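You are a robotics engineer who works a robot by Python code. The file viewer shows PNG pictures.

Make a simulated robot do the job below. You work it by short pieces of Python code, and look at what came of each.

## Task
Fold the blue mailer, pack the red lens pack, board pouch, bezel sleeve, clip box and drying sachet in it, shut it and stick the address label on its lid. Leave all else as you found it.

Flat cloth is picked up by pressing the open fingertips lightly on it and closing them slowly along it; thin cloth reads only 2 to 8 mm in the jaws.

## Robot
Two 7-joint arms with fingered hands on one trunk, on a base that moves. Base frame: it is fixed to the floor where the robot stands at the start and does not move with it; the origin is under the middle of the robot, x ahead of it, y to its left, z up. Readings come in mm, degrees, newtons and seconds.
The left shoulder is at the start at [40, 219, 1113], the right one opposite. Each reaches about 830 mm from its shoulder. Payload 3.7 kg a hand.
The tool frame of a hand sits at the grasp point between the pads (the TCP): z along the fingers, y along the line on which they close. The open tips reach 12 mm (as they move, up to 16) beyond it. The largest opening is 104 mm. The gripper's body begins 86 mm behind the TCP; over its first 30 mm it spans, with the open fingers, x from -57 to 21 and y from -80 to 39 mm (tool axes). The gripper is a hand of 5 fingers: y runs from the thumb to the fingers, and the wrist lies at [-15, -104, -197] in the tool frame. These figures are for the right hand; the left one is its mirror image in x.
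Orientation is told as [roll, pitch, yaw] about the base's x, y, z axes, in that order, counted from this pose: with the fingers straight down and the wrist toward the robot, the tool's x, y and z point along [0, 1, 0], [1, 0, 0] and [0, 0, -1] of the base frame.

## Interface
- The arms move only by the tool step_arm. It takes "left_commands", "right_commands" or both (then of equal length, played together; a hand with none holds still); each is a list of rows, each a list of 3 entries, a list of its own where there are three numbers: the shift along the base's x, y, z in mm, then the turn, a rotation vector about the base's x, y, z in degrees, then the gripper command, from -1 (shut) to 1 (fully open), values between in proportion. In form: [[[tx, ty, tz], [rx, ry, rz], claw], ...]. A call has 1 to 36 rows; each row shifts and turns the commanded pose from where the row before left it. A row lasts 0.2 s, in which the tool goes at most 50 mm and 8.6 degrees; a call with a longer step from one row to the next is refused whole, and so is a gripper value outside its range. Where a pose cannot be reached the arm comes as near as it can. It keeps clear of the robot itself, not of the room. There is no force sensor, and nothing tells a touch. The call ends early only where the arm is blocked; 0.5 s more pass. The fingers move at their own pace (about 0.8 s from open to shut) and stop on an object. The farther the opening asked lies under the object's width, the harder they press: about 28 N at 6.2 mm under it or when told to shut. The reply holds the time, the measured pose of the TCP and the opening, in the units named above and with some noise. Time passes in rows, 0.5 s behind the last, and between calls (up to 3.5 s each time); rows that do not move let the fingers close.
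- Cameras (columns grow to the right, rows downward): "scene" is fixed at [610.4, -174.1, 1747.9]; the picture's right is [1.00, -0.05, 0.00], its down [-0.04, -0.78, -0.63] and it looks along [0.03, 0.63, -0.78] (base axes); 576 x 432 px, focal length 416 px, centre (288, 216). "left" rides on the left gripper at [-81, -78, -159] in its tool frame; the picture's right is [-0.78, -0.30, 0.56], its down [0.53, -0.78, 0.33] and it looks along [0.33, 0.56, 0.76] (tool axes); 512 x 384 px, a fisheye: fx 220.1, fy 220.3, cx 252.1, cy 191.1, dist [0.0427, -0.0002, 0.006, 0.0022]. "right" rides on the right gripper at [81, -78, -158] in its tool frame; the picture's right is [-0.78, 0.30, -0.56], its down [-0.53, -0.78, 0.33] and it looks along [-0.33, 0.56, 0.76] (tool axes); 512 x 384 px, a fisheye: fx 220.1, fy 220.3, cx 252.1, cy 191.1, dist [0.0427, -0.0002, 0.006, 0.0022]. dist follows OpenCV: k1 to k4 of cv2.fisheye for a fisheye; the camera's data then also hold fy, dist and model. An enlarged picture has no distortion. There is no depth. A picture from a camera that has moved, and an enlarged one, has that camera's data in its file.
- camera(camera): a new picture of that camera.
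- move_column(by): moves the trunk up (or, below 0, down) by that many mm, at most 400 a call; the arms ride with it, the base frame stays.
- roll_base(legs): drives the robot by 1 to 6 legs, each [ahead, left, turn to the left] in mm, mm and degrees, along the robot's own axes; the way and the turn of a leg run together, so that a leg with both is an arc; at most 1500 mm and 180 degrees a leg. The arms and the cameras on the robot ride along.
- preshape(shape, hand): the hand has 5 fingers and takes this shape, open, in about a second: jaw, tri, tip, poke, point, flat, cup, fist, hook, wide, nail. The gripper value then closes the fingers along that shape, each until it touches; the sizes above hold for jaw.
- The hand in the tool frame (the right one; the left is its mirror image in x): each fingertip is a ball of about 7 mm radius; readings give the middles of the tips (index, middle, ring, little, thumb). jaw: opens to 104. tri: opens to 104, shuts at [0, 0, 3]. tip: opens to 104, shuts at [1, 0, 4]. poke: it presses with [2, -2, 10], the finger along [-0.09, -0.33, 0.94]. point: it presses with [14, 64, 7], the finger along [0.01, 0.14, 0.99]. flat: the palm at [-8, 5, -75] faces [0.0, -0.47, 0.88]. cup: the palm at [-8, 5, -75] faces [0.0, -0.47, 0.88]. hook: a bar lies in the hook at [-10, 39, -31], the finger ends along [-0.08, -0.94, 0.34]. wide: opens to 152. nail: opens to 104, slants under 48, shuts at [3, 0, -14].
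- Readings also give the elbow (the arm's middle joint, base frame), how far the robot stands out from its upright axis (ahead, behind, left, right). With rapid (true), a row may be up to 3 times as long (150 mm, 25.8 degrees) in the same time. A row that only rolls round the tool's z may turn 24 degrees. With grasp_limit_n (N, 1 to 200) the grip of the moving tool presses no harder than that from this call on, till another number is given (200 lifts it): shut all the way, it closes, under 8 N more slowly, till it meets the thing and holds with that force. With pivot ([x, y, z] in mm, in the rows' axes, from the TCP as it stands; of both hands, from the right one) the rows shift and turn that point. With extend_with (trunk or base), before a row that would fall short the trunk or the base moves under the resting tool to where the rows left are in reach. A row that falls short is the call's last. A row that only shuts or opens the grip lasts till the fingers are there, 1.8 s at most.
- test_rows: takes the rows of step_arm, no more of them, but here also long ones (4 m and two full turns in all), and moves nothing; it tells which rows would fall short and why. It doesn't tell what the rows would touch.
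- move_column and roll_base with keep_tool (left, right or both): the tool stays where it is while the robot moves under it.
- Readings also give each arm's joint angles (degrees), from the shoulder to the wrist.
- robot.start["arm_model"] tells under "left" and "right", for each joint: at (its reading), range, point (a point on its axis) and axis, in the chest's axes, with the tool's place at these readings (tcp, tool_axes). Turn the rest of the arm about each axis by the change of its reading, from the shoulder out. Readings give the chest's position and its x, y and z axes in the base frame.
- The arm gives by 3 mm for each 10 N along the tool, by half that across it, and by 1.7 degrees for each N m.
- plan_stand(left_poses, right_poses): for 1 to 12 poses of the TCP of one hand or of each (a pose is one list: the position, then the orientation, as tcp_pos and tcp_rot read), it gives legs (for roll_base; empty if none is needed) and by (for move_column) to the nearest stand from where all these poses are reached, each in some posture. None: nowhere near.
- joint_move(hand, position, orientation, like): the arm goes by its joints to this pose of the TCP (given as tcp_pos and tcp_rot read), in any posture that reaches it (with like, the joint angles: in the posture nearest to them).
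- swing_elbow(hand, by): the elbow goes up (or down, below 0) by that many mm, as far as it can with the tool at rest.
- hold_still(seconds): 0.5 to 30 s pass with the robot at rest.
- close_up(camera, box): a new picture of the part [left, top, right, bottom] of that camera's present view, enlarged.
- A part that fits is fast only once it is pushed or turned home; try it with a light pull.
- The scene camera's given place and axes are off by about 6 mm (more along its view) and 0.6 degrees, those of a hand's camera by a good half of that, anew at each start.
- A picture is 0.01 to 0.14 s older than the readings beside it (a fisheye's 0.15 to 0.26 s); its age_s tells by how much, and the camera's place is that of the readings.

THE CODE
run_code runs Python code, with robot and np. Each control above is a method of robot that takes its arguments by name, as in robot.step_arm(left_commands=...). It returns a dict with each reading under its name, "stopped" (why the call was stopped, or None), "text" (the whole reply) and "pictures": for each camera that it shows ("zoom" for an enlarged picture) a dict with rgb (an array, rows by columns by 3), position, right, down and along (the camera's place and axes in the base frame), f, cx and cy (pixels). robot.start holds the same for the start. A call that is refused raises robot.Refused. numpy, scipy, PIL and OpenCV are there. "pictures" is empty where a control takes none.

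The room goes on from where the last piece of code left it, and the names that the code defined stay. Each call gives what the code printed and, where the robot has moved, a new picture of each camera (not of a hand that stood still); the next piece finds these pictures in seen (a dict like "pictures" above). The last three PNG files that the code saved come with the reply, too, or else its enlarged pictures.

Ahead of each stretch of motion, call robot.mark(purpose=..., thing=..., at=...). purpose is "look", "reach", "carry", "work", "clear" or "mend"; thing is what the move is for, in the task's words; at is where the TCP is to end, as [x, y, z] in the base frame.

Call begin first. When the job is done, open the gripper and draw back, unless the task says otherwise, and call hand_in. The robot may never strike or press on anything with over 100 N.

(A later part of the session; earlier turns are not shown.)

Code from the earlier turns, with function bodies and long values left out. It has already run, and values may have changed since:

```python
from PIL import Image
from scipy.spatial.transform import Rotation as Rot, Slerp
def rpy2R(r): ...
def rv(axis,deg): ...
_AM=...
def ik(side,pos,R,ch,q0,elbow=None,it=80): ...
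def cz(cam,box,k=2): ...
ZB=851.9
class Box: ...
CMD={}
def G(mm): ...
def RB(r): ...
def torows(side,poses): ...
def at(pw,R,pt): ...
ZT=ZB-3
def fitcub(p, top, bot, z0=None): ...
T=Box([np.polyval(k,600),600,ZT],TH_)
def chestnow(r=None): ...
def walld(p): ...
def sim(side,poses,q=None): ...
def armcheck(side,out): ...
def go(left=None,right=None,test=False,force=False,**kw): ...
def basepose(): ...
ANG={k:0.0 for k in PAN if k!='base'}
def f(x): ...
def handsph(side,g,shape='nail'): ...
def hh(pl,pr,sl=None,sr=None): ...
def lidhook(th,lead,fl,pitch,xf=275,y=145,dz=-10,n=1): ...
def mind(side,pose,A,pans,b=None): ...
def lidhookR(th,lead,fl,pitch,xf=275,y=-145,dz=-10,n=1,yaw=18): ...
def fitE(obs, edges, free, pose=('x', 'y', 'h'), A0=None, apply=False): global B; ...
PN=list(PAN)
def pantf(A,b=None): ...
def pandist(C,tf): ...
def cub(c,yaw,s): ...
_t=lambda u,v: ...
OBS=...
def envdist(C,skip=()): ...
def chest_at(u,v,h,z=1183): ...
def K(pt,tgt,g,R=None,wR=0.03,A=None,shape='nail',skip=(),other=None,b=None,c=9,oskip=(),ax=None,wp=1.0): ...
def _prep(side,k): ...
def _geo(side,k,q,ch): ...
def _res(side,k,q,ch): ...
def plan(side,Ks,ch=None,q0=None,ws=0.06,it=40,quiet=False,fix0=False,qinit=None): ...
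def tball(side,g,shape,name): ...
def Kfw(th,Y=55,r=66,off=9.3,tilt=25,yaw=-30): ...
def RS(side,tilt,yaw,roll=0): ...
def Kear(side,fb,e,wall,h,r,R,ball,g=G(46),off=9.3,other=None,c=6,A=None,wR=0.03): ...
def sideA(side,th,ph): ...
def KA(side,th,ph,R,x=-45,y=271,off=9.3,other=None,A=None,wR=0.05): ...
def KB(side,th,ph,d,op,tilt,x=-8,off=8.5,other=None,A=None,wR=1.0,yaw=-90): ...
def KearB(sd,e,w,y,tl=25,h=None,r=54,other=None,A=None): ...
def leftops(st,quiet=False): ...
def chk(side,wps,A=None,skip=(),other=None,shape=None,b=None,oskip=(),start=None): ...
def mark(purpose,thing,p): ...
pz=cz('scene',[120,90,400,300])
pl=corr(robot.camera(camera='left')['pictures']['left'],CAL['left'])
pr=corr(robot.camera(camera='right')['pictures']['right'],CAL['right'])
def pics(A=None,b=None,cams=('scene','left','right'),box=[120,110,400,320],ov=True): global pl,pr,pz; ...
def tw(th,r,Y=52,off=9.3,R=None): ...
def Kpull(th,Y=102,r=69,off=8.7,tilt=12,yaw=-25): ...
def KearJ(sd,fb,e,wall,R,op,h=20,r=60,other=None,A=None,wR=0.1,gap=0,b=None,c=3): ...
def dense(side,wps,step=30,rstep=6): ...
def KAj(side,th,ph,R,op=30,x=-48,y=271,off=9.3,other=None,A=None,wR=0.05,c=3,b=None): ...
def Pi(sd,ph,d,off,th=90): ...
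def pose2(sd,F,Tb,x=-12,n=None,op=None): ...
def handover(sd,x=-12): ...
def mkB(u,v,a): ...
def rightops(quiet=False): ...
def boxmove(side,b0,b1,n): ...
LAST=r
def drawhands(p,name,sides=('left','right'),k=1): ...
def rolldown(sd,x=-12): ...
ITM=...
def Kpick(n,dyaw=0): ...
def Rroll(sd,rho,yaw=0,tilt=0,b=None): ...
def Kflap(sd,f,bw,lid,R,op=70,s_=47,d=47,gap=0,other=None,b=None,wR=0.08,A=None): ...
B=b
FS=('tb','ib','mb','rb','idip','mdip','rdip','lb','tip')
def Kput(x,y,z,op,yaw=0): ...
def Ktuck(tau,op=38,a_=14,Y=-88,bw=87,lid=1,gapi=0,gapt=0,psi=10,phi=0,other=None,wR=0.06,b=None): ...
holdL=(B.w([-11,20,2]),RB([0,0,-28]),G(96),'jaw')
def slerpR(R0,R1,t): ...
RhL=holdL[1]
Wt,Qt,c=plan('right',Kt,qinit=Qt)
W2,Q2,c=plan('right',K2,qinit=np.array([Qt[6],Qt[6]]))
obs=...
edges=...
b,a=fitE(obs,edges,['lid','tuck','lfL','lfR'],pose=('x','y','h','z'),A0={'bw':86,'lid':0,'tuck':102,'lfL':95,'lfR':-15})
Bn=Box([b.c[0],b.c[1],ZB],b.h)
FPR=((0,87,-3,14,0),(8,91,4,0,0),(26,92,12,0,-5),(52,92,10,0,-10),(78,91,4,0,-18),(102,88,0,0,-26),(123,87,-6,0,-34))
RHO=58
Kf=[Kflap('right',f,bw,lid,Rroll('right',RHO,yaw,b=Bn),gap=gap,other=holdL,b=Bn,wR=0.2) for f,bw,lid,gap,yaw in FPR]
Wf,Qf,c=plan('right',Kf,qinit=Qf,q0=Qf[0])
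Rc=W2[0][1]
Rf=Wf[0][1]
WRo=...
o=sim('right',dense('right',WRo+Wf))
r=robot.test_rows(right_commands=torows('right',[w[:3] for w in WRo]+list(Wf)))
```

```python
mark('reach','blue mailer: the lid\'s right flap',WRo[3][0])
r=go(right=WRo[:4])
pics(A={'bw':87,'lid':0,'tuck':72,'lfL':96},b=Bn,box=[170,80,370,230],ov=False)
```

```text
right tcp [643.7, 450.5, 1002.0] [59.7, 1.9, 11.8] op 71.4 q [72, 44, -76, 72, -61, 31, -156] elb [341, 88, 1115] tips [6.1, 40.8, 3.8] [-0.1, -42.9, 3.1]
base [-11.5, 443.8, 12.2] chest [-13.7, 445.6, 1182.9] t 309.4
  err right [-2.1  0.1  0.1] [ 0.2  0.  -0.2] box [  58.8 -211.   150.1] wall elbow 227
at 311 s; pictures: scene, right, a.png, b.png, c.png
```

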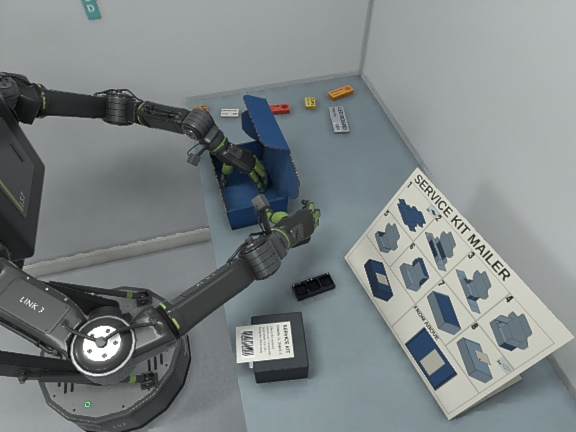

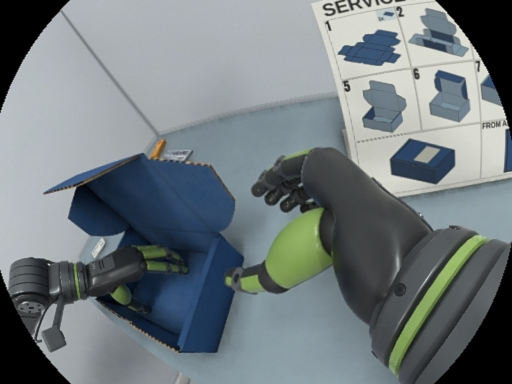

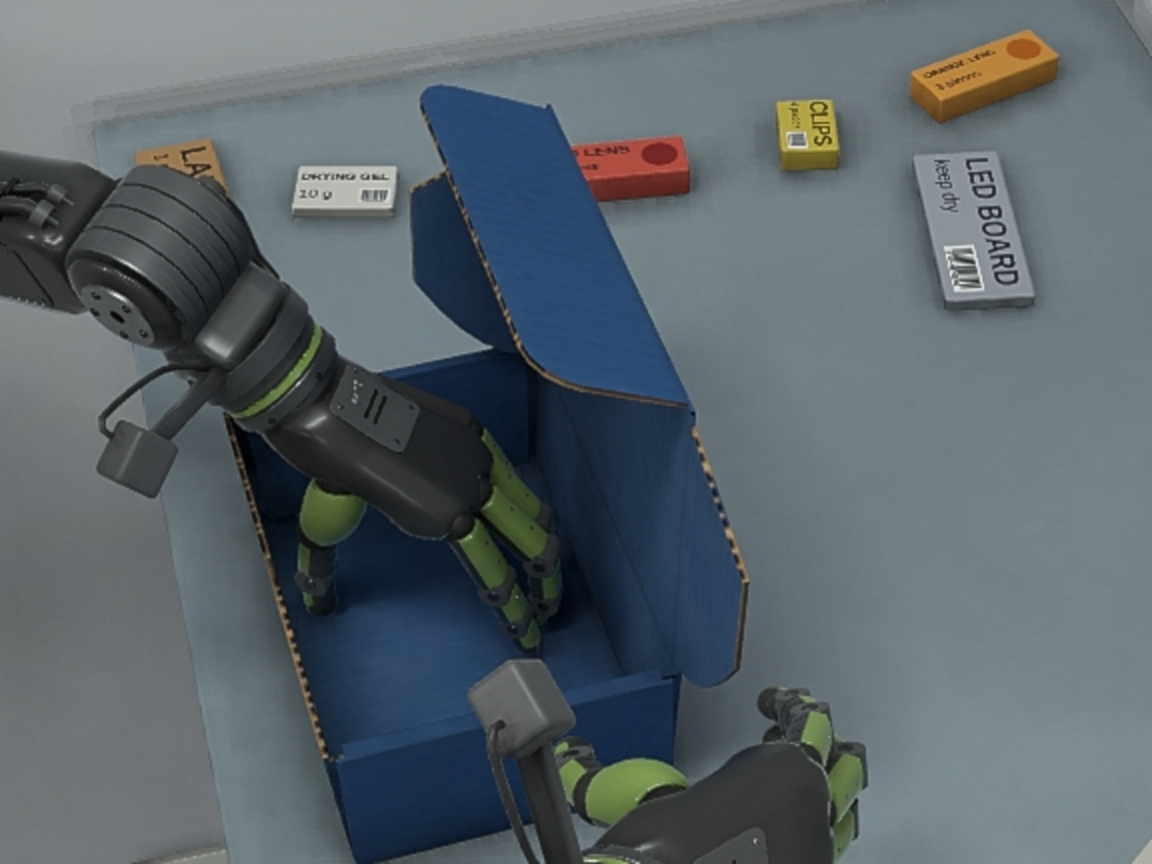

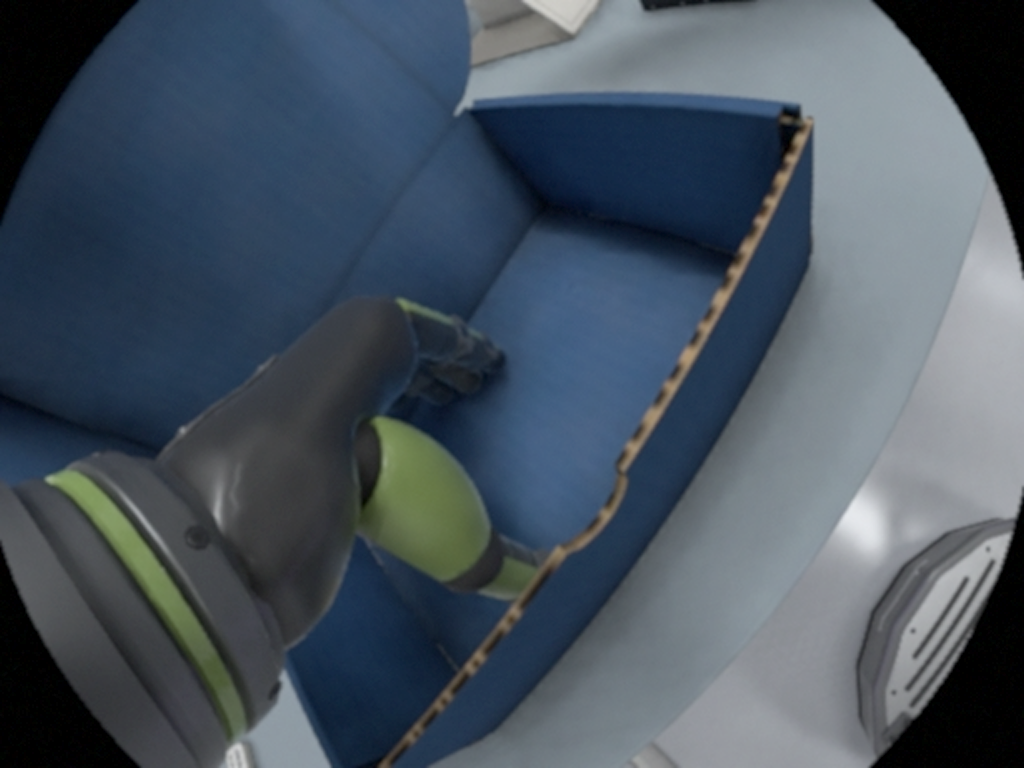

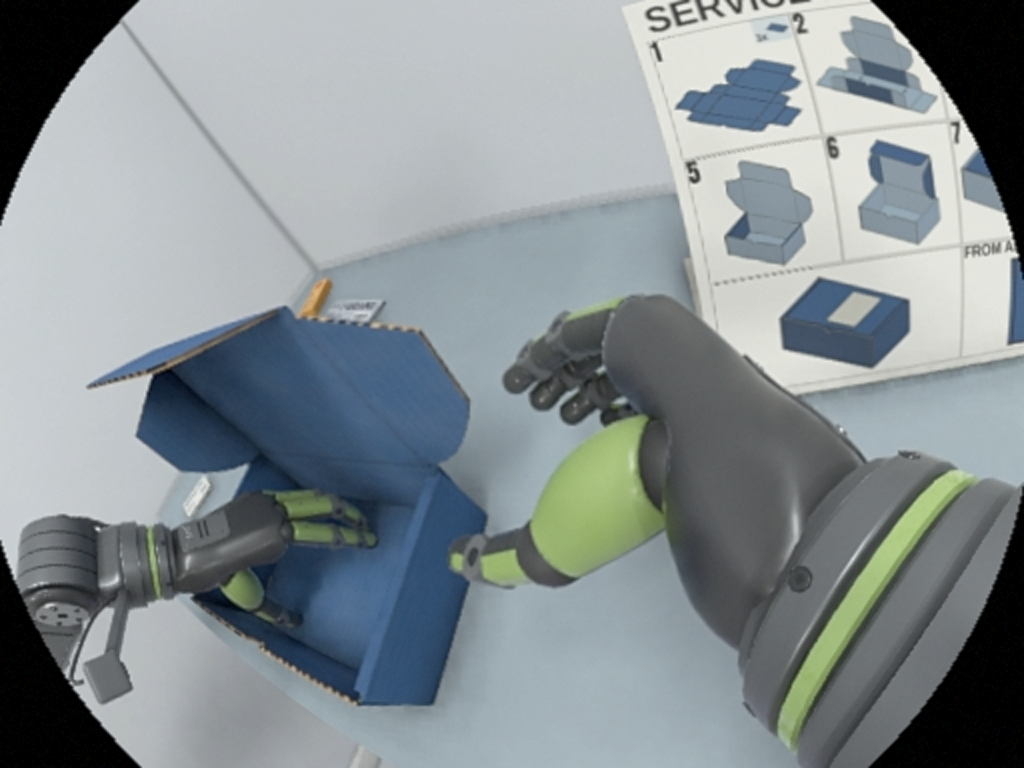

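```python
obs=[(pz,550,105,'lid',303.5,110,-2),(pz,694,412,'lid',303.5,-110,-2),(pz,412,191,'lfL',273.6,179,-1.5),(pz,413,280,'lfL',220.7,179,-1.5),(pz,746,581,'lfR',273.6,-179,-1.5),(pz,739,668,'lfR',220.7,-179,-1.5),(pz,325,757,'fw',-154.3,-118,-1.5),(pz,422,103,'tuck',376,80,-1.5),(pz,520,347,'tuck',376,-80,-1.5),
(pr,420/2,331/2,'lfR',273.6,-179,-1.5),(pr,469/2,402/2,'lfR',220.7,-179,-1.5),(pr,286/2,307/2,'lid',303.5,-110,-2),(pr,137/2,435/2,'lfL',220.7,179,0),(pr,153/2,376/2,'lfL',273.6,179,0),(pr,356/2,703/2,'fw',-154.3,-118,-1.5),(pr,433/2,704/2,'base',-77,-122.5,-3),(pr,486/2,515/2,'base',77,-122.5,-3),
(pl,808/2,120/2,'fw',-154.3,-118,-1.5),(pl,621/2,470/2,'fw',-154.3,-11.3,-1.5),(pl,560/2,550/2,'fw',-154.3,11.3,-1.5),(pl,543/2,207/2,'base',76.5,-113,0)]
b,a=fitE(obs,[],['fw','bw','lid','tuck','lfL','lfR'],pose=('x','y','h'),A0={'bw':86,'lid':0,'tuck':72,'lfL':95,'lfR':0})
```

```text
{'x': 540.3, 'y': 642.9, 'h': 14.7, 'fw': 85.0, 'bw': 86.3, 'lid': 0.3, 'tuck': 66.5, 'lfL': 96.7, 'lfR': -1.6} T [130.5  16.3   3. ] 2.8 res [[0, 0], [2, 1], [-1, -1], [2, 1], [1, -1], [-1, 1], [2, 1], [1, 6], [-1, -9], [0, 0], [1, 1], [0, 1], [22, 19], [-9, 31], [1, 1], [2, 0], [2, 1], [0, 2], [-1, 1], [1, 2], [0, 0]] []
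at 311 s; pictures: none, as the robot has not moved
```

```python
B=b; ANG.update(fw=85,bw=86.3,lid=0.3,tuck=67,lfL=96,lfR=0)
FPR=((0,86.3,0,7,0),(8,91,3,0,0),(26,92,11,0,-5),(52,92,9,0,-10),(78,91,3,0,-18),(102,88,-1,0,-26),(122,87,-6,0,-34))
Kf=[Kflap('right',f,bw,lid,Rroll('right',RHO,yaw),gap=gap,other=holdL,wR=0.2) for f,bw,lid,gap,yaw in FPR]
Wf,Qf,c=plan('right',Kf,qinit=Qf,q0=Qf[0],quiet=True)
m=(B.w([62,-190,128]),Wf[0][1],G(70),2)
chk('right',[m,Wf[0]])
print(mind('left',(np.array(LAST['left_tcp_pos']),CMD['left'][1],CMD['left'][2]),{'bw':92,'lid':12},['lid','tuck','lfL']))
mark('work','blue mailer: bend the lid\'s right flap in',Wf[5][0])
r=go(right=[m,Wf[0]+(2,),Wf[1]+(3,),Wf[2]+(3,),Wf[3]+(2,),Wf[4]+(2,),Wf[5]+(2,)])
pics(A={'bw':88,'lid':-1,'lfR':102},box=[170,80,370,230],cams=('scene','right','left'))
```

```text
r 0 [62, -190, 128] (12.2, 'ib', 'lfR') (88.2, 'palm22', 'stand') 1000
  r 1 [58, -163, 119] (5.3, 'ipip', 'lfR') (85.1, 'wrist', 'stand') 1000
(9.8, 'wrist', 'tuck')
right tcp [566.2, 517.8, 979.7] [55.4, 4.3, 32.1] op 71.4 q [71, 36, -76, 71, -58, 44, -166] elb [354, 125, 1102] tips [7.1, 37.9, 4.9] [-0.1, -42.9, 3.1]
base [-11.5, 443.8, 12.2] chest [-12.5, 446.0, 1183.3] t 314.6
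  err right [-2.4 -0.8  1.9] [-0.3  0.  -0.4] box [  -6.6 -127.6  127.8] wall elbow 223
at 316 s; pictures: scene, right, a.png, b.png, c.png
```

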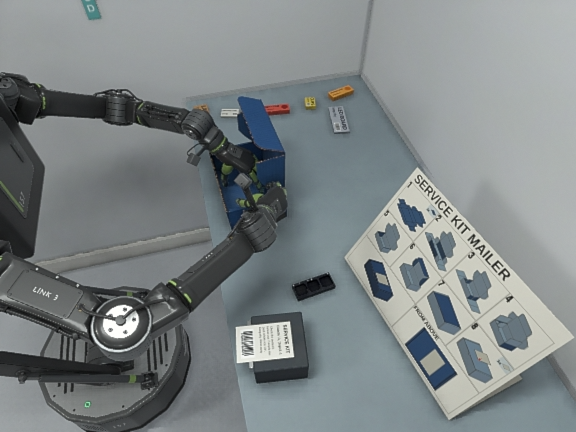

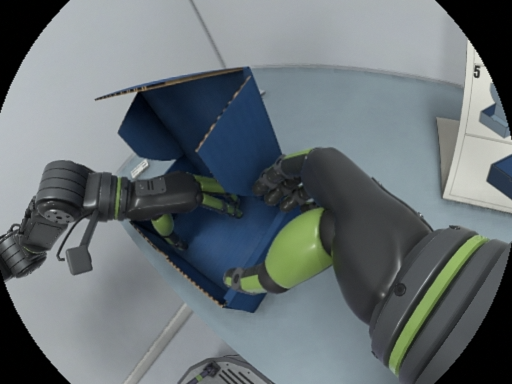

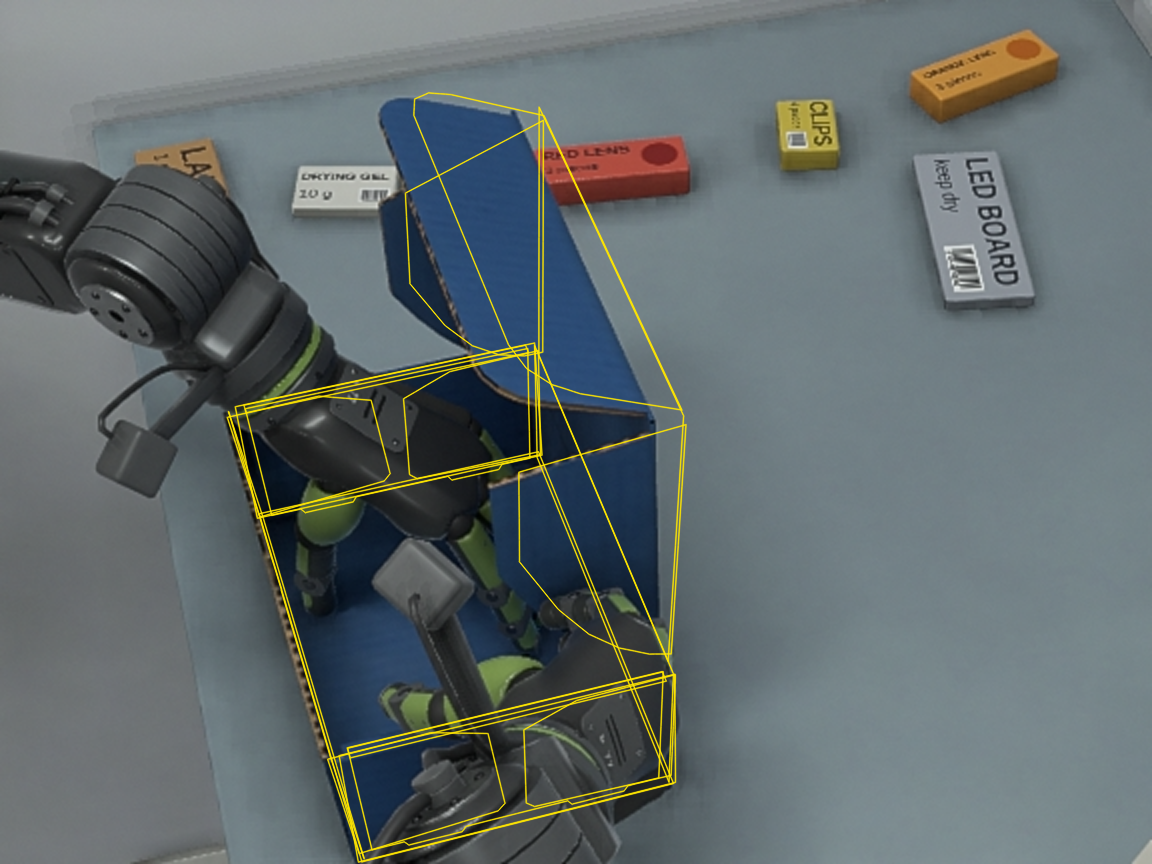

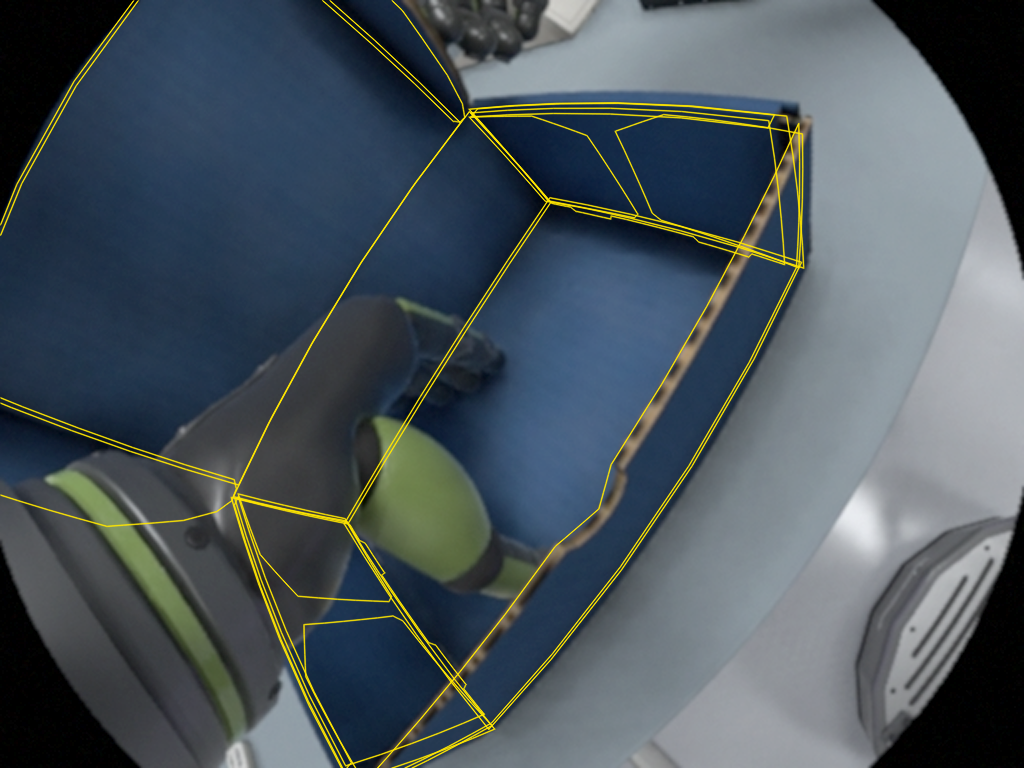

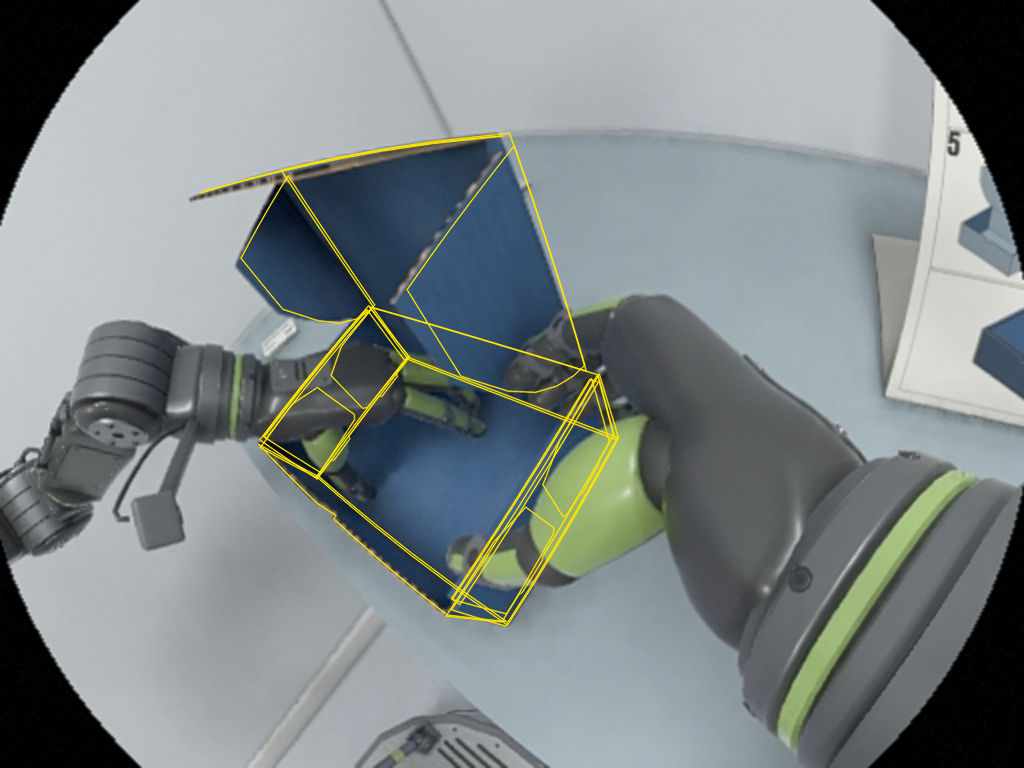

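```python
mark('work','blue mailer: bend the lid\'s right flap in',Wf[6][0])
r=go(right=[Wf[6]+(3,)])
pics(A={'bw':87,'lid':-4,'lfR':122},box=[170,80,370,230],cams=('scene','right'))
```

```text
right tcp [573.2, 535.6, 982.5] [54.5, 5.7, 33.6] op 71.6 q [73, 32, -76, 66, -58, 47, -166] elb [365, 151, 1109] tips [5.8, 40.6, 4.4] [-0.1, -42.9, 3.1]
base [-11.5, 443.8, 12.2] chest [-12.7, 446.0, 1183.3] t 317.4
  err right [-1.8 -0.4 -0.5] [ 0.   0.  -0.4] box [   4.6 -112.1  130.6] wall elbow 223
at 319 s; pictures: scene, right, a.png, c.png
```

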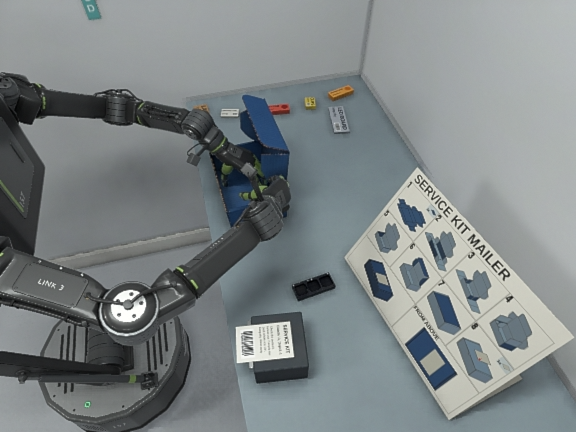

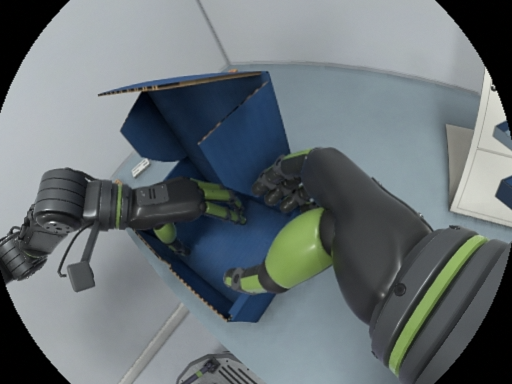

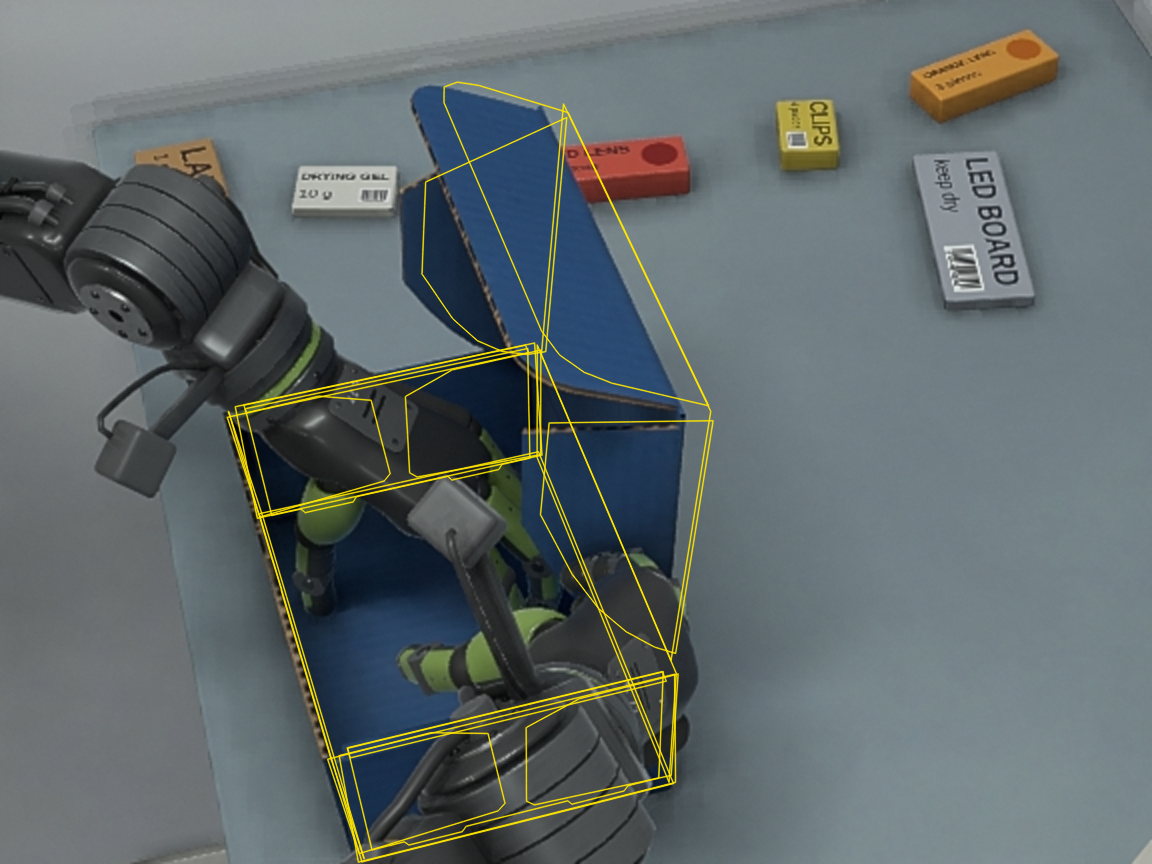

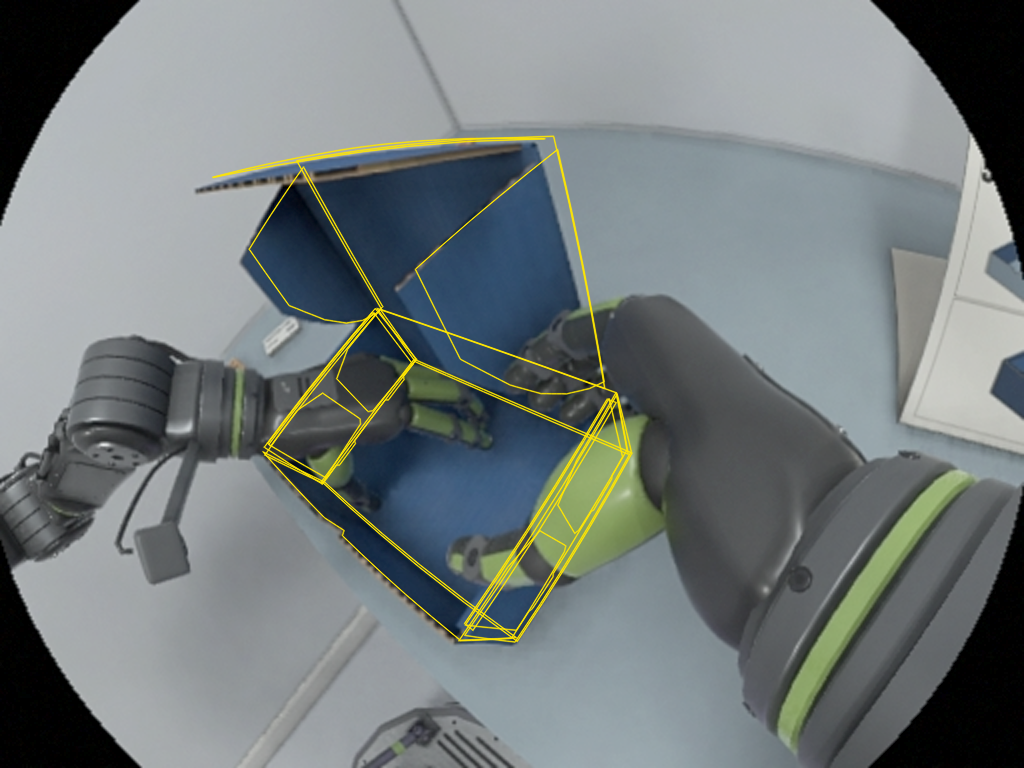

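```python
obs=[(pz,542,105,'lid',303.5,110,-2),(pz,684,413,'lid',303.5,-110,-2),(pz,401,191,'lfL',273.6,179,-1.5),(pz,403,281,'lfL',220.7,179,-1.5),(pz,522,433,'lfR',273.6,-179,-1.5),(pz,523,527,'lfR',220.7,-179,-2.5),(pz,679,427,'lfR',297,-110,-1.5),
(pr,395/2,290/2,'lfR',273.6,-179,-1.5),(pr,535/2,144/2,'lid',303.5,-110,-2),(pr,241/2,262/2,'lfL',273.6,179,0),(pr,280/2,315/2,'lfL',220.7,179,0),(pr,456/2,642/2,'fw',-154.3,-118,-1.5)]
b,a=fitE(obs,[],['lid','lfL','lfR'],pose=('x','y'),A0={'bw':87,'lid':0,'lfR':118})
pi_=cz('scene',[185,75,365,150]); Image.fromarray(pi_['rgb']).save('a.png'); print(pi_['rgb'].shape)
```

```text
{'x': 537.4, 'y': 643.1, 'lid': -0.0, 'lfL': 95.9, 'lfR': 122.7} T [127.8  17.2   3. ] 2.8 res [[-2, 1], [0, 1], [-1, -1], [2, 0], [0, 0], [-1, -2], [3, -1], [2, 2], [0, 2], [0, 1], [2, 0], [-1, 1]] []
(864, 1152, 3)
at 321 s; pictures: a.png
```

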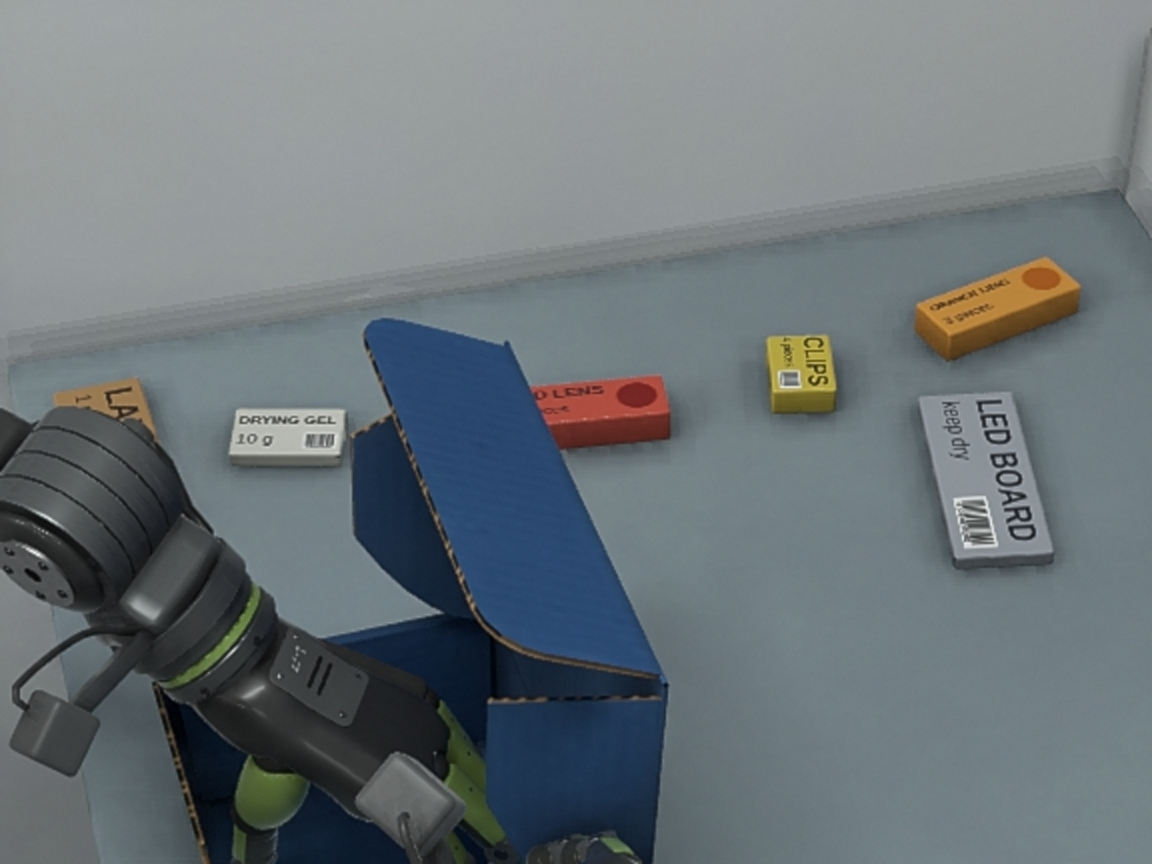

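```python
x=fitcub(pi_,[(767,337),(829,335),(838,390),(773,392)],{3:(773,412),2:(836,410)}); print('clip',x.round(1))
print('pouch',fitcub(pi_,[(918,396),(1012,393),(1055,554),(953,558)],{3:(954,569),2:(1053,564)}).round(1))
print('gel',fitcub(pi_,[(235,409),(347,409),(343,455),(229,454)],{3:(231,465),2:(342,465)}).round(1))
ITM['clip']=((x[0],x[1]),x[2],(x[3],x[4],x[5]))
OBS['clip']=(np.array([x[0],x[1],ZT+x[5]/2]),rv([0,0,1],x[2]),np.array(x[3:6])/2)
B=Box([538.8,643,ZB],14.7); ANG.update(bw=86.5,lid=0.3,lfR=92,lfL=96,tuck=67,fw=85)
HELD={'left':None,'right':None}
if '_hs0' not in globals(): _hs0=handsph
def handsph(side,g,shape='nail'):
    n,a=_hs0(side,g,shape); h=HELD[side]
    if h is None: return n,a
    return n+['item']*len(h),np.vstack([a,h])
def heldsph(n,x0=0,zb=11):
    sx,sy,sz=ITM[n][2]; r=4
    return np.array([(x0+j*(sy/2-r),i*(sx/2-r),z,r) for i in(-1,0,1) for j in(-1,-.5,0,.5,1) for z in (zb-r,zb-sz+r)])
PUT={'lens':(0,-83,0),'pouch':(4,12,0),'bezel':(2,16,8),'clip':(2,-25,16),'gel':(2,35,16)}
OPEN={'lens':104,'pouch':70,'bezel':66,'clip':50,'gel':76}
XO={'lens':2,'pouch':8,'bezel':8,'clip':3,'gel':2}     # where the thing's middle lies along tool x
ZG={'lens':13,'pouch':10.5,'bezel':10.5,'clip':12,'gel':10.5}
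def pickpose(n,dz=0,g=None):
    c,yw,s=ITM[n]; R=rpy2R([0,0,yw]); return (at([c[0],c[1],ZT+ZG[n]+dz],R,[XO[n],0,0]),R,G(OPEN[n]) if g is None else g)
def putpose(n,dz=0,g=None):
    x,y,z=PUT[n]; R=RB([0,0,0]); return (at(B.w([x,y,z+ZG[n]+dz]),R,[XO[n],0,0]),R,G(ITM[n][2][0]) if g is None else g)
print({n:B.l(pickpose(n)[0]).round().tolist() for n in PUT})
```

```text
clip [ 752.5 1044.5   -0.2   34.7   49.5   13.1    0.6]
pouch [841.6 952.8   1.4  51.9 134.8   6.8   1.1]
gel [ 473.  1008.8   -3.    60.3   39.     6.9    1.2]
{'lens': [183.0, 331.0, 10.0], 'pouch': [369.0, 215.0, 7.0], 'bezel': [-62.0, 356.0, 7.0], 'clip': [308.0, 331.0, 9.0], 'gel': [28.0, 368.0, 7.0]}
at 321 s; pictures: none, as the robot has not moved
```

```python
from scipy.interpolate import PchipInterpolator
def spl(start,wps,step=40,rstep=7.5,ease=(0.45,0.35)):
    Ps=[start[:3]]+[w[:3] for w in wps]; R0=Ps[0][1]
    t=[0]
    for a_,b_ in zip(Ps[:-1],Ps[1:]):
        t.append(t[-1]+max(np.linalg.norm(b_[0]-a_[0])/step,np.degrees(Rot.from_matrix(b_[1]@a_[1].T).magnitude())/rstep,0.3))
    Rm=Ps[len(Ps)//2][1]
    X=np.array([np.concatenate([p[0],Rot.from_matrix(p[1]@Rm.T).as_rotvec(),[p[2]]]) for p in Ps]); f=PchipInterpolator(t,X)
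    tt=np.linspace(0,t[-1],400); Y=f(tt); ds=np.maximum(np.maximum(np.linalg.norm(np.diff(Y[:,:3],axis=0),axis=1)/step,np.degrees(np.linalg.norm(np.diff(Y[:,3:6],axis=0),axis=1))/rstep),0.3*np.diff(tt)); S=np.concatenate([[0],np.cumsum(ds)])
    n=max(1,int(np.ceil(S[-1]+2-ease[0]-ease[1]))) if S[-1]>0.6 else 1
    w=np.ones(n); 
    if n>1: w[0]=ease[0]; w[-1]=ease[1]
    if n>4: w[1]=(1+ease[0])/2+0.1; w[-2]=(1+ease[1])/2+0.1
    s=np.cumsum(w)/w.sum()*S[-1]; Y=f(np.interp(s,S,tt))
    return [(y[:3],Rot.from_rotvec(y[3:6]).as_matrix()@Rm,float(np.clip(y[6],-1,1)),1) for y in Y]
def via(n,g,zc=106):
    Rb=RB([0,0,0]); Rp=pickpose(n)[1]; V=[(B.w([-44,45,zc]),Rb,g),(B.w([-54,150,zc]),slerpR(Rb,Rp,0.25),g)]
    if n in('lens','clip'): V+=[(B.w([-12,250,zc-6]),slerpR(Rb,Rp,0.55),g),(B.w([B.l(pickpose(n)[0])[0]-75,312,75]),slerpR(Rb,Rp,0.9),g)]
    if n=='pouch': V+=[(B.w([-12,240,zc-6]),slerpR(Rb,Rp,0.55),g),(B.w([130,256,85]),slerpR(Rb,Rp,0.8),g),(B.w([290,228,68]),Rp,g)]
    if n in('bezel','gel'): V+=[(B.w([B.l(pickpose(n)[0])[0]*0.6-22,295,80]),slerpR(Rb,Rp,0.8),g)]
    return V
def inbox(n,g):
    p,R,_=putpose(n); l=B.l(p)
    if n=='lens': return [(B.w([-30,-32,104]),R,g),(B.w([-6,-68,98]),R,g),(B.w([l[0],l[1],62]),R,g)]
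    return [(B.w([-18,l[1]+6,96]),R,g),(B.w([l[0]-2,l[1],62]),R,g)]
def carry(n,g):
    V=via(n,g)[::-1]
    if n in('gel',): V=V[:-1]+[(B.w([-44,72,106]),V[-1][1],g)]
    return [pickpose(n,35,g)]+V+inbox(n,g)+[putpose(n,1,g)]
def fetch(prev,n):
    g0=G(OPEN[prev]); g=G(OPEN[n]); V=via(n,g)
    if prev=='gel': V[0]=(B.w([-44,72,106]),V[0][1],g)
    I=inbox(prev,g0)[::-1]; I[-1]=I[-1][:2]+(min(g0,g) if prev=='lens' else g0,)
    return I+V+[pickpose(n,35)]
def simq(side,poses,q,ch,A=None,skip=(),oskip=(),shape='jaw',other=None):
    st={'err':0,'pan':(1e3,),'env':(1e3,),'trunk':1e3,'wall':1e3,'q4':(1e3,-1e3),'lim':1e3,'oh':1e3}; rg=_AM[side][3]; Q=[]
    for ps in poses:
        q,e,P=ik(side,ps[0],ps[1],ch,q,it=25); Q.append(q); k=K([0,0,0],ps[0],ps[2],A=A,shape=shape,skip=skip,oskip=oskip,other=other); _prep(side,k)
        p,R,P,dp,de,en,do,dt=_geo(side,k,q,ch); dp[:,~k['m']]=999; de[:,~k['m']]=999
        i,j=np.unravel_index(dp.argmin(),dp.shape); st['pan']=min(st['pan'],(round(float(dp.min())),k['n'][j],PN[i]))
        i,j=np.unravel_index(de.argmin(),de.shape); st['env']=min(st['env'],(round(float(de.min())),k['n'][j],en[i]))
        st['err']=max(st['err'],round(e)); st['trunk']=min(st['trunk'],round(dt.min())); st['wall']=min(st['wall'],round(min(walld(P[3]),walld(P[5])))); st['q4']=(min(st['q4'][0],round(q[3])),max(st['q4'][1],round(q[3]))); st['lim']=min(st['lim'],round(float(np.minimum(q-rg[:,0],rg[:,1]-q).min()))); st['oh']=min(st['oh'],round(do.min()))
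    return q,st,np.array(Q)
WLout=[(B.w([-13,20,62]),RhL,G(80)),(B.w([-28,20,96]),RhL,G(70)),(B.w([-58,45,114]),RB([0,0,-20]),G(70)),(B.w([-62,150,112]),RB([0,0,-8]),G(80)),(B.w([-12,250,104]),RB([0,0,-6]),1)]
def trial(u,v,h,z=1184,verb=True):
    P=spl(CMD['left'],WLout); q,st,_=simq('left',P[2:],np.array(LAST['left_joint angles']),chestnow()); 
    if verb: print('out',st)
    u0,v0=T.l(np.append(basepose()[0][:2],ZT))[:2]; h0=basepose()[1]
    for t in np.linspace(0,1,12)[1:]: q,e,_=ik('left',P[-1][0],P[-1][1],chest_at(u0+(u-u0)*t,v0+(v-v0)*t,h0+(h-h0)*t,z),q,it=25)
    ch=chest_at(u,v,h,z); cur=P[-1]; prev=None; gone=[]
    if verb: print('q after drive',q.round())
    for n in ('lens','pouch','bezel','clip','gel'):
        W=fetch(prev,n) if prev else via(n,1)[3:]+[pickpose(n,35)]
        P=spl(cur,W); q,st,_=simq('left',P[1:],q,ch,oskip=gone+[n]); print('  fetch',n,len(P),st,q.round().astype(int).tolist())
        q,st,_=simq('left',[pickpose(n,15),pickpose(n)],q,ch,oskip=gone+[n],skip=FS); print('     pick',st['err'],st['env'],st['wall'],st['q4'],st['trunk'])
        gone.append(n); HELD['left']=heldsph(n,XO[n],ZG[n]); g=G(ITM[n][2][0]); P=spl(pickpose(n,0,g),carry(n,g)); q,st,_=simq('left',P[:-2],q,ch,oskip=gone); HELD['left']=None
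        print('  carry',n,len(P),st,q.round().astype(int).tolist()); cur=putpose(n,1,G(OPEN[n])); prev=n
    return q
q=trial(-340,35,-18)
```

```text
out {'err': 0, 'pan': (16, 'tb', 'fw'), 'env': (28, 'elb', 'wall'), 'trunk': 234, 'wall': 111, 'q4': (96, 113), 'lim': 27, 'oh': 1000.0}
q after drive [ 31. 126. -62. 142.  38. -41.  92.]
  fetch lens 7 {'err': 0, 'pan': (108, 'cam', 'tuck'), 'env': (-39, 'elb', 'wall'), 'trunk': 248, 'wall': 44, 'q4': (96, 135), 'lim': 9, 'oh': 1000.0} [-11, 112, -34, 96, 75, -13, 50]
     pick 0 (-23, 'elb', 'wall') 60 (93, 94) 329
  carry lens 19 {'err': 141, 'pan': (-2, 'mmcp', 'lfL'), 'env': (-50, 'elb', 'wall'), 'trunk': 156, 'wall': 33, 'q4': (95, 142), 'lim': 2, 'oh': 1000.0} [71, 36, -84, 117, 39, -105, 107]
  fetch pouch 22 {'err': 136, 'pan': (-7, 'mmcp', 'lfL'), 'env': (-79, 'elb', 'wall'), 'trunk': 132, 'wall': 4, 'q4': (33, 142), 'lim': 2, 'oh': 1000.0} [72, 52, -69, 33, 80, -47, -2]
     pick 0 (35, 'ldip', 'table') 215 (26, 29) 287
  carry pouch 21 {'err': 137, 'pan': (-3, 'mpip', 'lfL'), 'env': (-78, 'elb', 'wall'), 'trunk': 157, 'wall': 5, 'q4': (30, 142), 'lim': 2, 'oh': 1000.0} [66, 53, -81, 131, 37, -102, 104]
  fetch bezel 13 {'err': 159, 'pan': (-10, 'mmcp', 'lfL'), 'env': (-76, 'elb', 'wall'), 'trunk': 132, 'wall': 7, 'q4': (131, 142), 'lim': 2, 'oh': 1000.0} [62, 136, -108, 140, 23, -31, 79]
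     pick 0 (-79, 'elb', 'wall') 4 (137, 139) 214
  carry bezel 14 {'err': 159, 'pan': (-8, 'mmcp', 'lfL'), 'env': (-76, 'elb', 'wall'), 'trunk': 160, 'wall': 7, 'q4': (132, 142), 'lim': 2, 'oh': 1000.0} [63, 54, -77, 132, 37, -104, 103]
  fetch clip 19 {'err': 137, 'pan': (-10, 'palm00', 'lfL'), 'env': (-74, 'elb', 'wall'), 'trunk': 134, 'wall': 9, 'q4': (54, 142), 'lim': 2, 'oh': 1000.0} [55, 74, -59, 54, 88, -45, -6]
     pick 0 (19, 'elb', 'wall') 102 (51, 52) 322
  carry clip 20 {'err': 136, 'pan': (-5, 'rm', 'lfL'), 'env': (-72, 'elb', 'wall'), 'trunk': 153, 'wall': 11, 'q4': (53, 142), 'lim': 2, 'oh': 1000.0} [68, 47, -78, 128, 39, -107, 105]
  fetch gel 14 {'err': 138, 'pan': (-5, 'rpip', 'lfL'), 'env': (-77, 'elb', 'wall'), 'trunk': 128, 'wall': 6, 'q4': (120, 142), 'lim': 2, 'oh': 1000.0} [43, 123, -89, 120, 57, -9, 45]
     pick 0 (-75, 'elb', 'wall') 8 (117, 118) 292
  carry gel 14 {'err': 138, 'pan': (-5, 'mmcp', 'lfL'), 'env': (-79, 'elb', 'wall'), 'trunk': 163, 'wall': 4, 'q4': (118, 142), 'lim': 2, 'oh': 1000.0} [67, 60, -80, 136, 39, -102, 104]
at 321 s; pictures: none, as the robot has not moved
```

```python
def standw(S): return T.w([S[0],S[1],0])*[1,1,0]
def ride(pose,S0,S1):
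    D=rv([0,0,1],S1[2]-S0[2]); return (D@(pose[0]-standw(S0))+standw(S1),D@pose[1],pose[2])
def trial(SA,SB,z=1184,qadj=None):
    P=spl(CMD['left'],WLout); q,st,_=simq('left',P[2:],np.array(LAST['left_joint angles']),chestnow()); print('out',st)
    u0,v0=T.l(np.append(basepose()[0][:2],ZT))[:2]; S0=np.array([u0,v0,basepose()[1]])
    for t in np.linspace(0,1,8)[1:]: q,e,PP_=ik('left',P[-1][0],P[-1][1],chest_at(*(S0+(np.array(SA)-S0)*t),z),q,it=25)
    if qadj is not None: q,e,PP_=ik('left',P[-1][0],P[-1][1],chest_at(*SA,z),q,elbow=PP_[3]*0+chest_at(*SA,z)[1].T@(PP_[3]+[0,0,qadj]-chest_at(*SA,z)[0]))
    chA,chB=chest_at(*SA,z),chest_at(*SB,z); cur=P[-1]; prev=None; gone=[]; print('q after drive',q.round())
    f=lambda st:' '.join(str(v) if k in('pan','env') else k+' '+str(v) for k,v in st.items() if k!='oh')
    for n in ('lens','pouch','bezel','clip','gel'):
        far=n in('pouch','clip'); g=G(ITM[n][2][0])
        W=fetch(prev,n) if prev else via(n,1)[3:]+[pickpose(n,35)]
        if far:
            M=ride(pickpose(n,45),SB,SA); lM=B.l(M[0]); lM[0]=min(lM[0],170); M=(B.w(lM),M[1],M[2]); W=W[:len(inbox(prev,g))+3]+[M]
        P=spl(cur,W); q,st,_=simq('left',P[1:],q,chA,oskip=gone+[n]); print('  fetch',n,len(P),f(st),q.round().astype(int).tolist())
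        if far: 
            M2=ride(M,SA,SB); print('     ride',B.l(M[0]).round(),B.l(M2[0]).round())
        q,st,_=simq('left',([M2] if far else [])+[pickpose(n,35),pickpose(n,15),pickpose(n)],q,chB if far else chA,oskip=gone+[n],skip=FS); print('     pick',f(st))
        gone.append(n); HELD['left']=heldsph(n,XO[n],ZG[n]); W=carry(n,g); cur=pickpose(n,0,g)
        if far:
            q,st,_=simq('left',[pickpose(n,35),M2],q,chB,oskip=gone); cur=M[:2]+(g,); W=W[-(len(inbox(n,g))+4):]
        P=spl(cur,W); q,st,_=simq('left',P[:-2],q,chA,oskip=gone); HELD['left']=None
        print('  carry',n,len(P),f(st),q.round().astype(int).tolist()); cur=putpose(n,1,G(OPEN[n])); prev=n
    return q
q=trial((-405,-75,0),(-340,40,-16))
```

```text
out {'err': 0, 'pan': (16, 'tb', 'fw'), 'env': (28, 'elb', 'wall'), 'trunk': 234, 'wall': 111, 'q4': (96, 113), 'lim': 27, 'oh': 1000.0}
q after drive [ 21.  95. -31. 116.  65. -49.  43.]
  fetch lens 7 err 0 (108, 'cam', 'tuck') (2, 'elb', 'wall') trunk 287 wall 85 q4 (44, 103) lim 41 [55, 51, -30, 44, 63, -59, -17]
     pick err 0 (123, 'cam', 'lfL') (38, 'mpip', 'table') trunk 281 wall 132 q4 (40, 44) lim 38
  carry lens 19 err 0 (0, 'palm00', 'lfR') (-2, 'elb', 'wall') trunk 204 wall 81 q4 (42, 132) lim 6 [48, 24, -50, 105, 19, -101, 63]
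  fetch pouch 18 err 0 (0, 'palm00', 'lfR') (-1, 'elb', 'wall') trunk 205 wall 82 q4 (58, 132) lim 6 [47, 52, -24, 58, 50, -63, 5]
     ride [170. 327.  53.] [321. 228.  53.]
     pick err 0 (99, 'fa2', 'lid') (35, 'ldip', 'table') trunk 270 wall 160 q4 (20, 58) lim 18
  carry pouch 16 err 0 (16, 'item', 'sL') (-3, 'elb', 'wall') trunk 213 wall 80 q4 (64, 132) lim 2 [-64, 145, 38, 113, 51, -53, 110]
  fetch bezel 13 err 0 (17, 'ib', 'bL') (3, 'elb', 'wall') trunk 206 wall 86 q4 (112, 132) lim 3 [-34, 56, 42, 112, 57, -66, 13]
     pick err 0 (163, 'cam', 'sL') (23, 'elb', 'wall') trunk 288 wall 106 q4 (109, 112) lim 32
  carry bezel 14 err 0 (16, 'item', 'bL') (-2, 'elb', 'wall') trunk 207 wall 81 q4 (111, 132) lim 10 [41, 38, -41, 115, 25, -97, 58]
  fetch clip 16 err 0 (17, 'ib', 'bL') (-18, 'wrist', 'wall') trunk 204 wall 62 q4 (54, 132) lim 10 [40, 62, -18, 54, 63, -60, -9]
     ride [129. 422.  54.] [308. 331.  54.]
     pick err 0 (172, 'cam', 'lfL') (30, 'elb', 'wall') trunk 298 wall 113 q4 (50, 54) lim 48
  carry clip 16 err 16 (15, 'item', 'bL') (-8, 'wrist', 'wall') trunk 213 wall 72 q4 (61, 132) lim 2 [-64, 145, 46, 113, 56, -59, 108]
  fetch gel 14 err 10 (15, 'rpip', 'lfL') (-4, 'elb', 'wall') trunk 206 wall 79 q4 (84, 132) lim 2 [-21, 86, 7, 84, 97, -40, -15]
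     pick err 0 (187, 'cam', 'sL') (-3, 'elb', 'wall') trunk 335 wall 80 q4 (82, 84) lim 45
  carry gel 14 err 0 (8, 'lpip', 'lfL') (-4, 'elb', 'wall') trunk 219 wall 79 q4 (83, 132) lim 6 [-60, 138, 37, 117, 52, -54, 106]
at 321 s; pictures: none, as the robot has not moved
```

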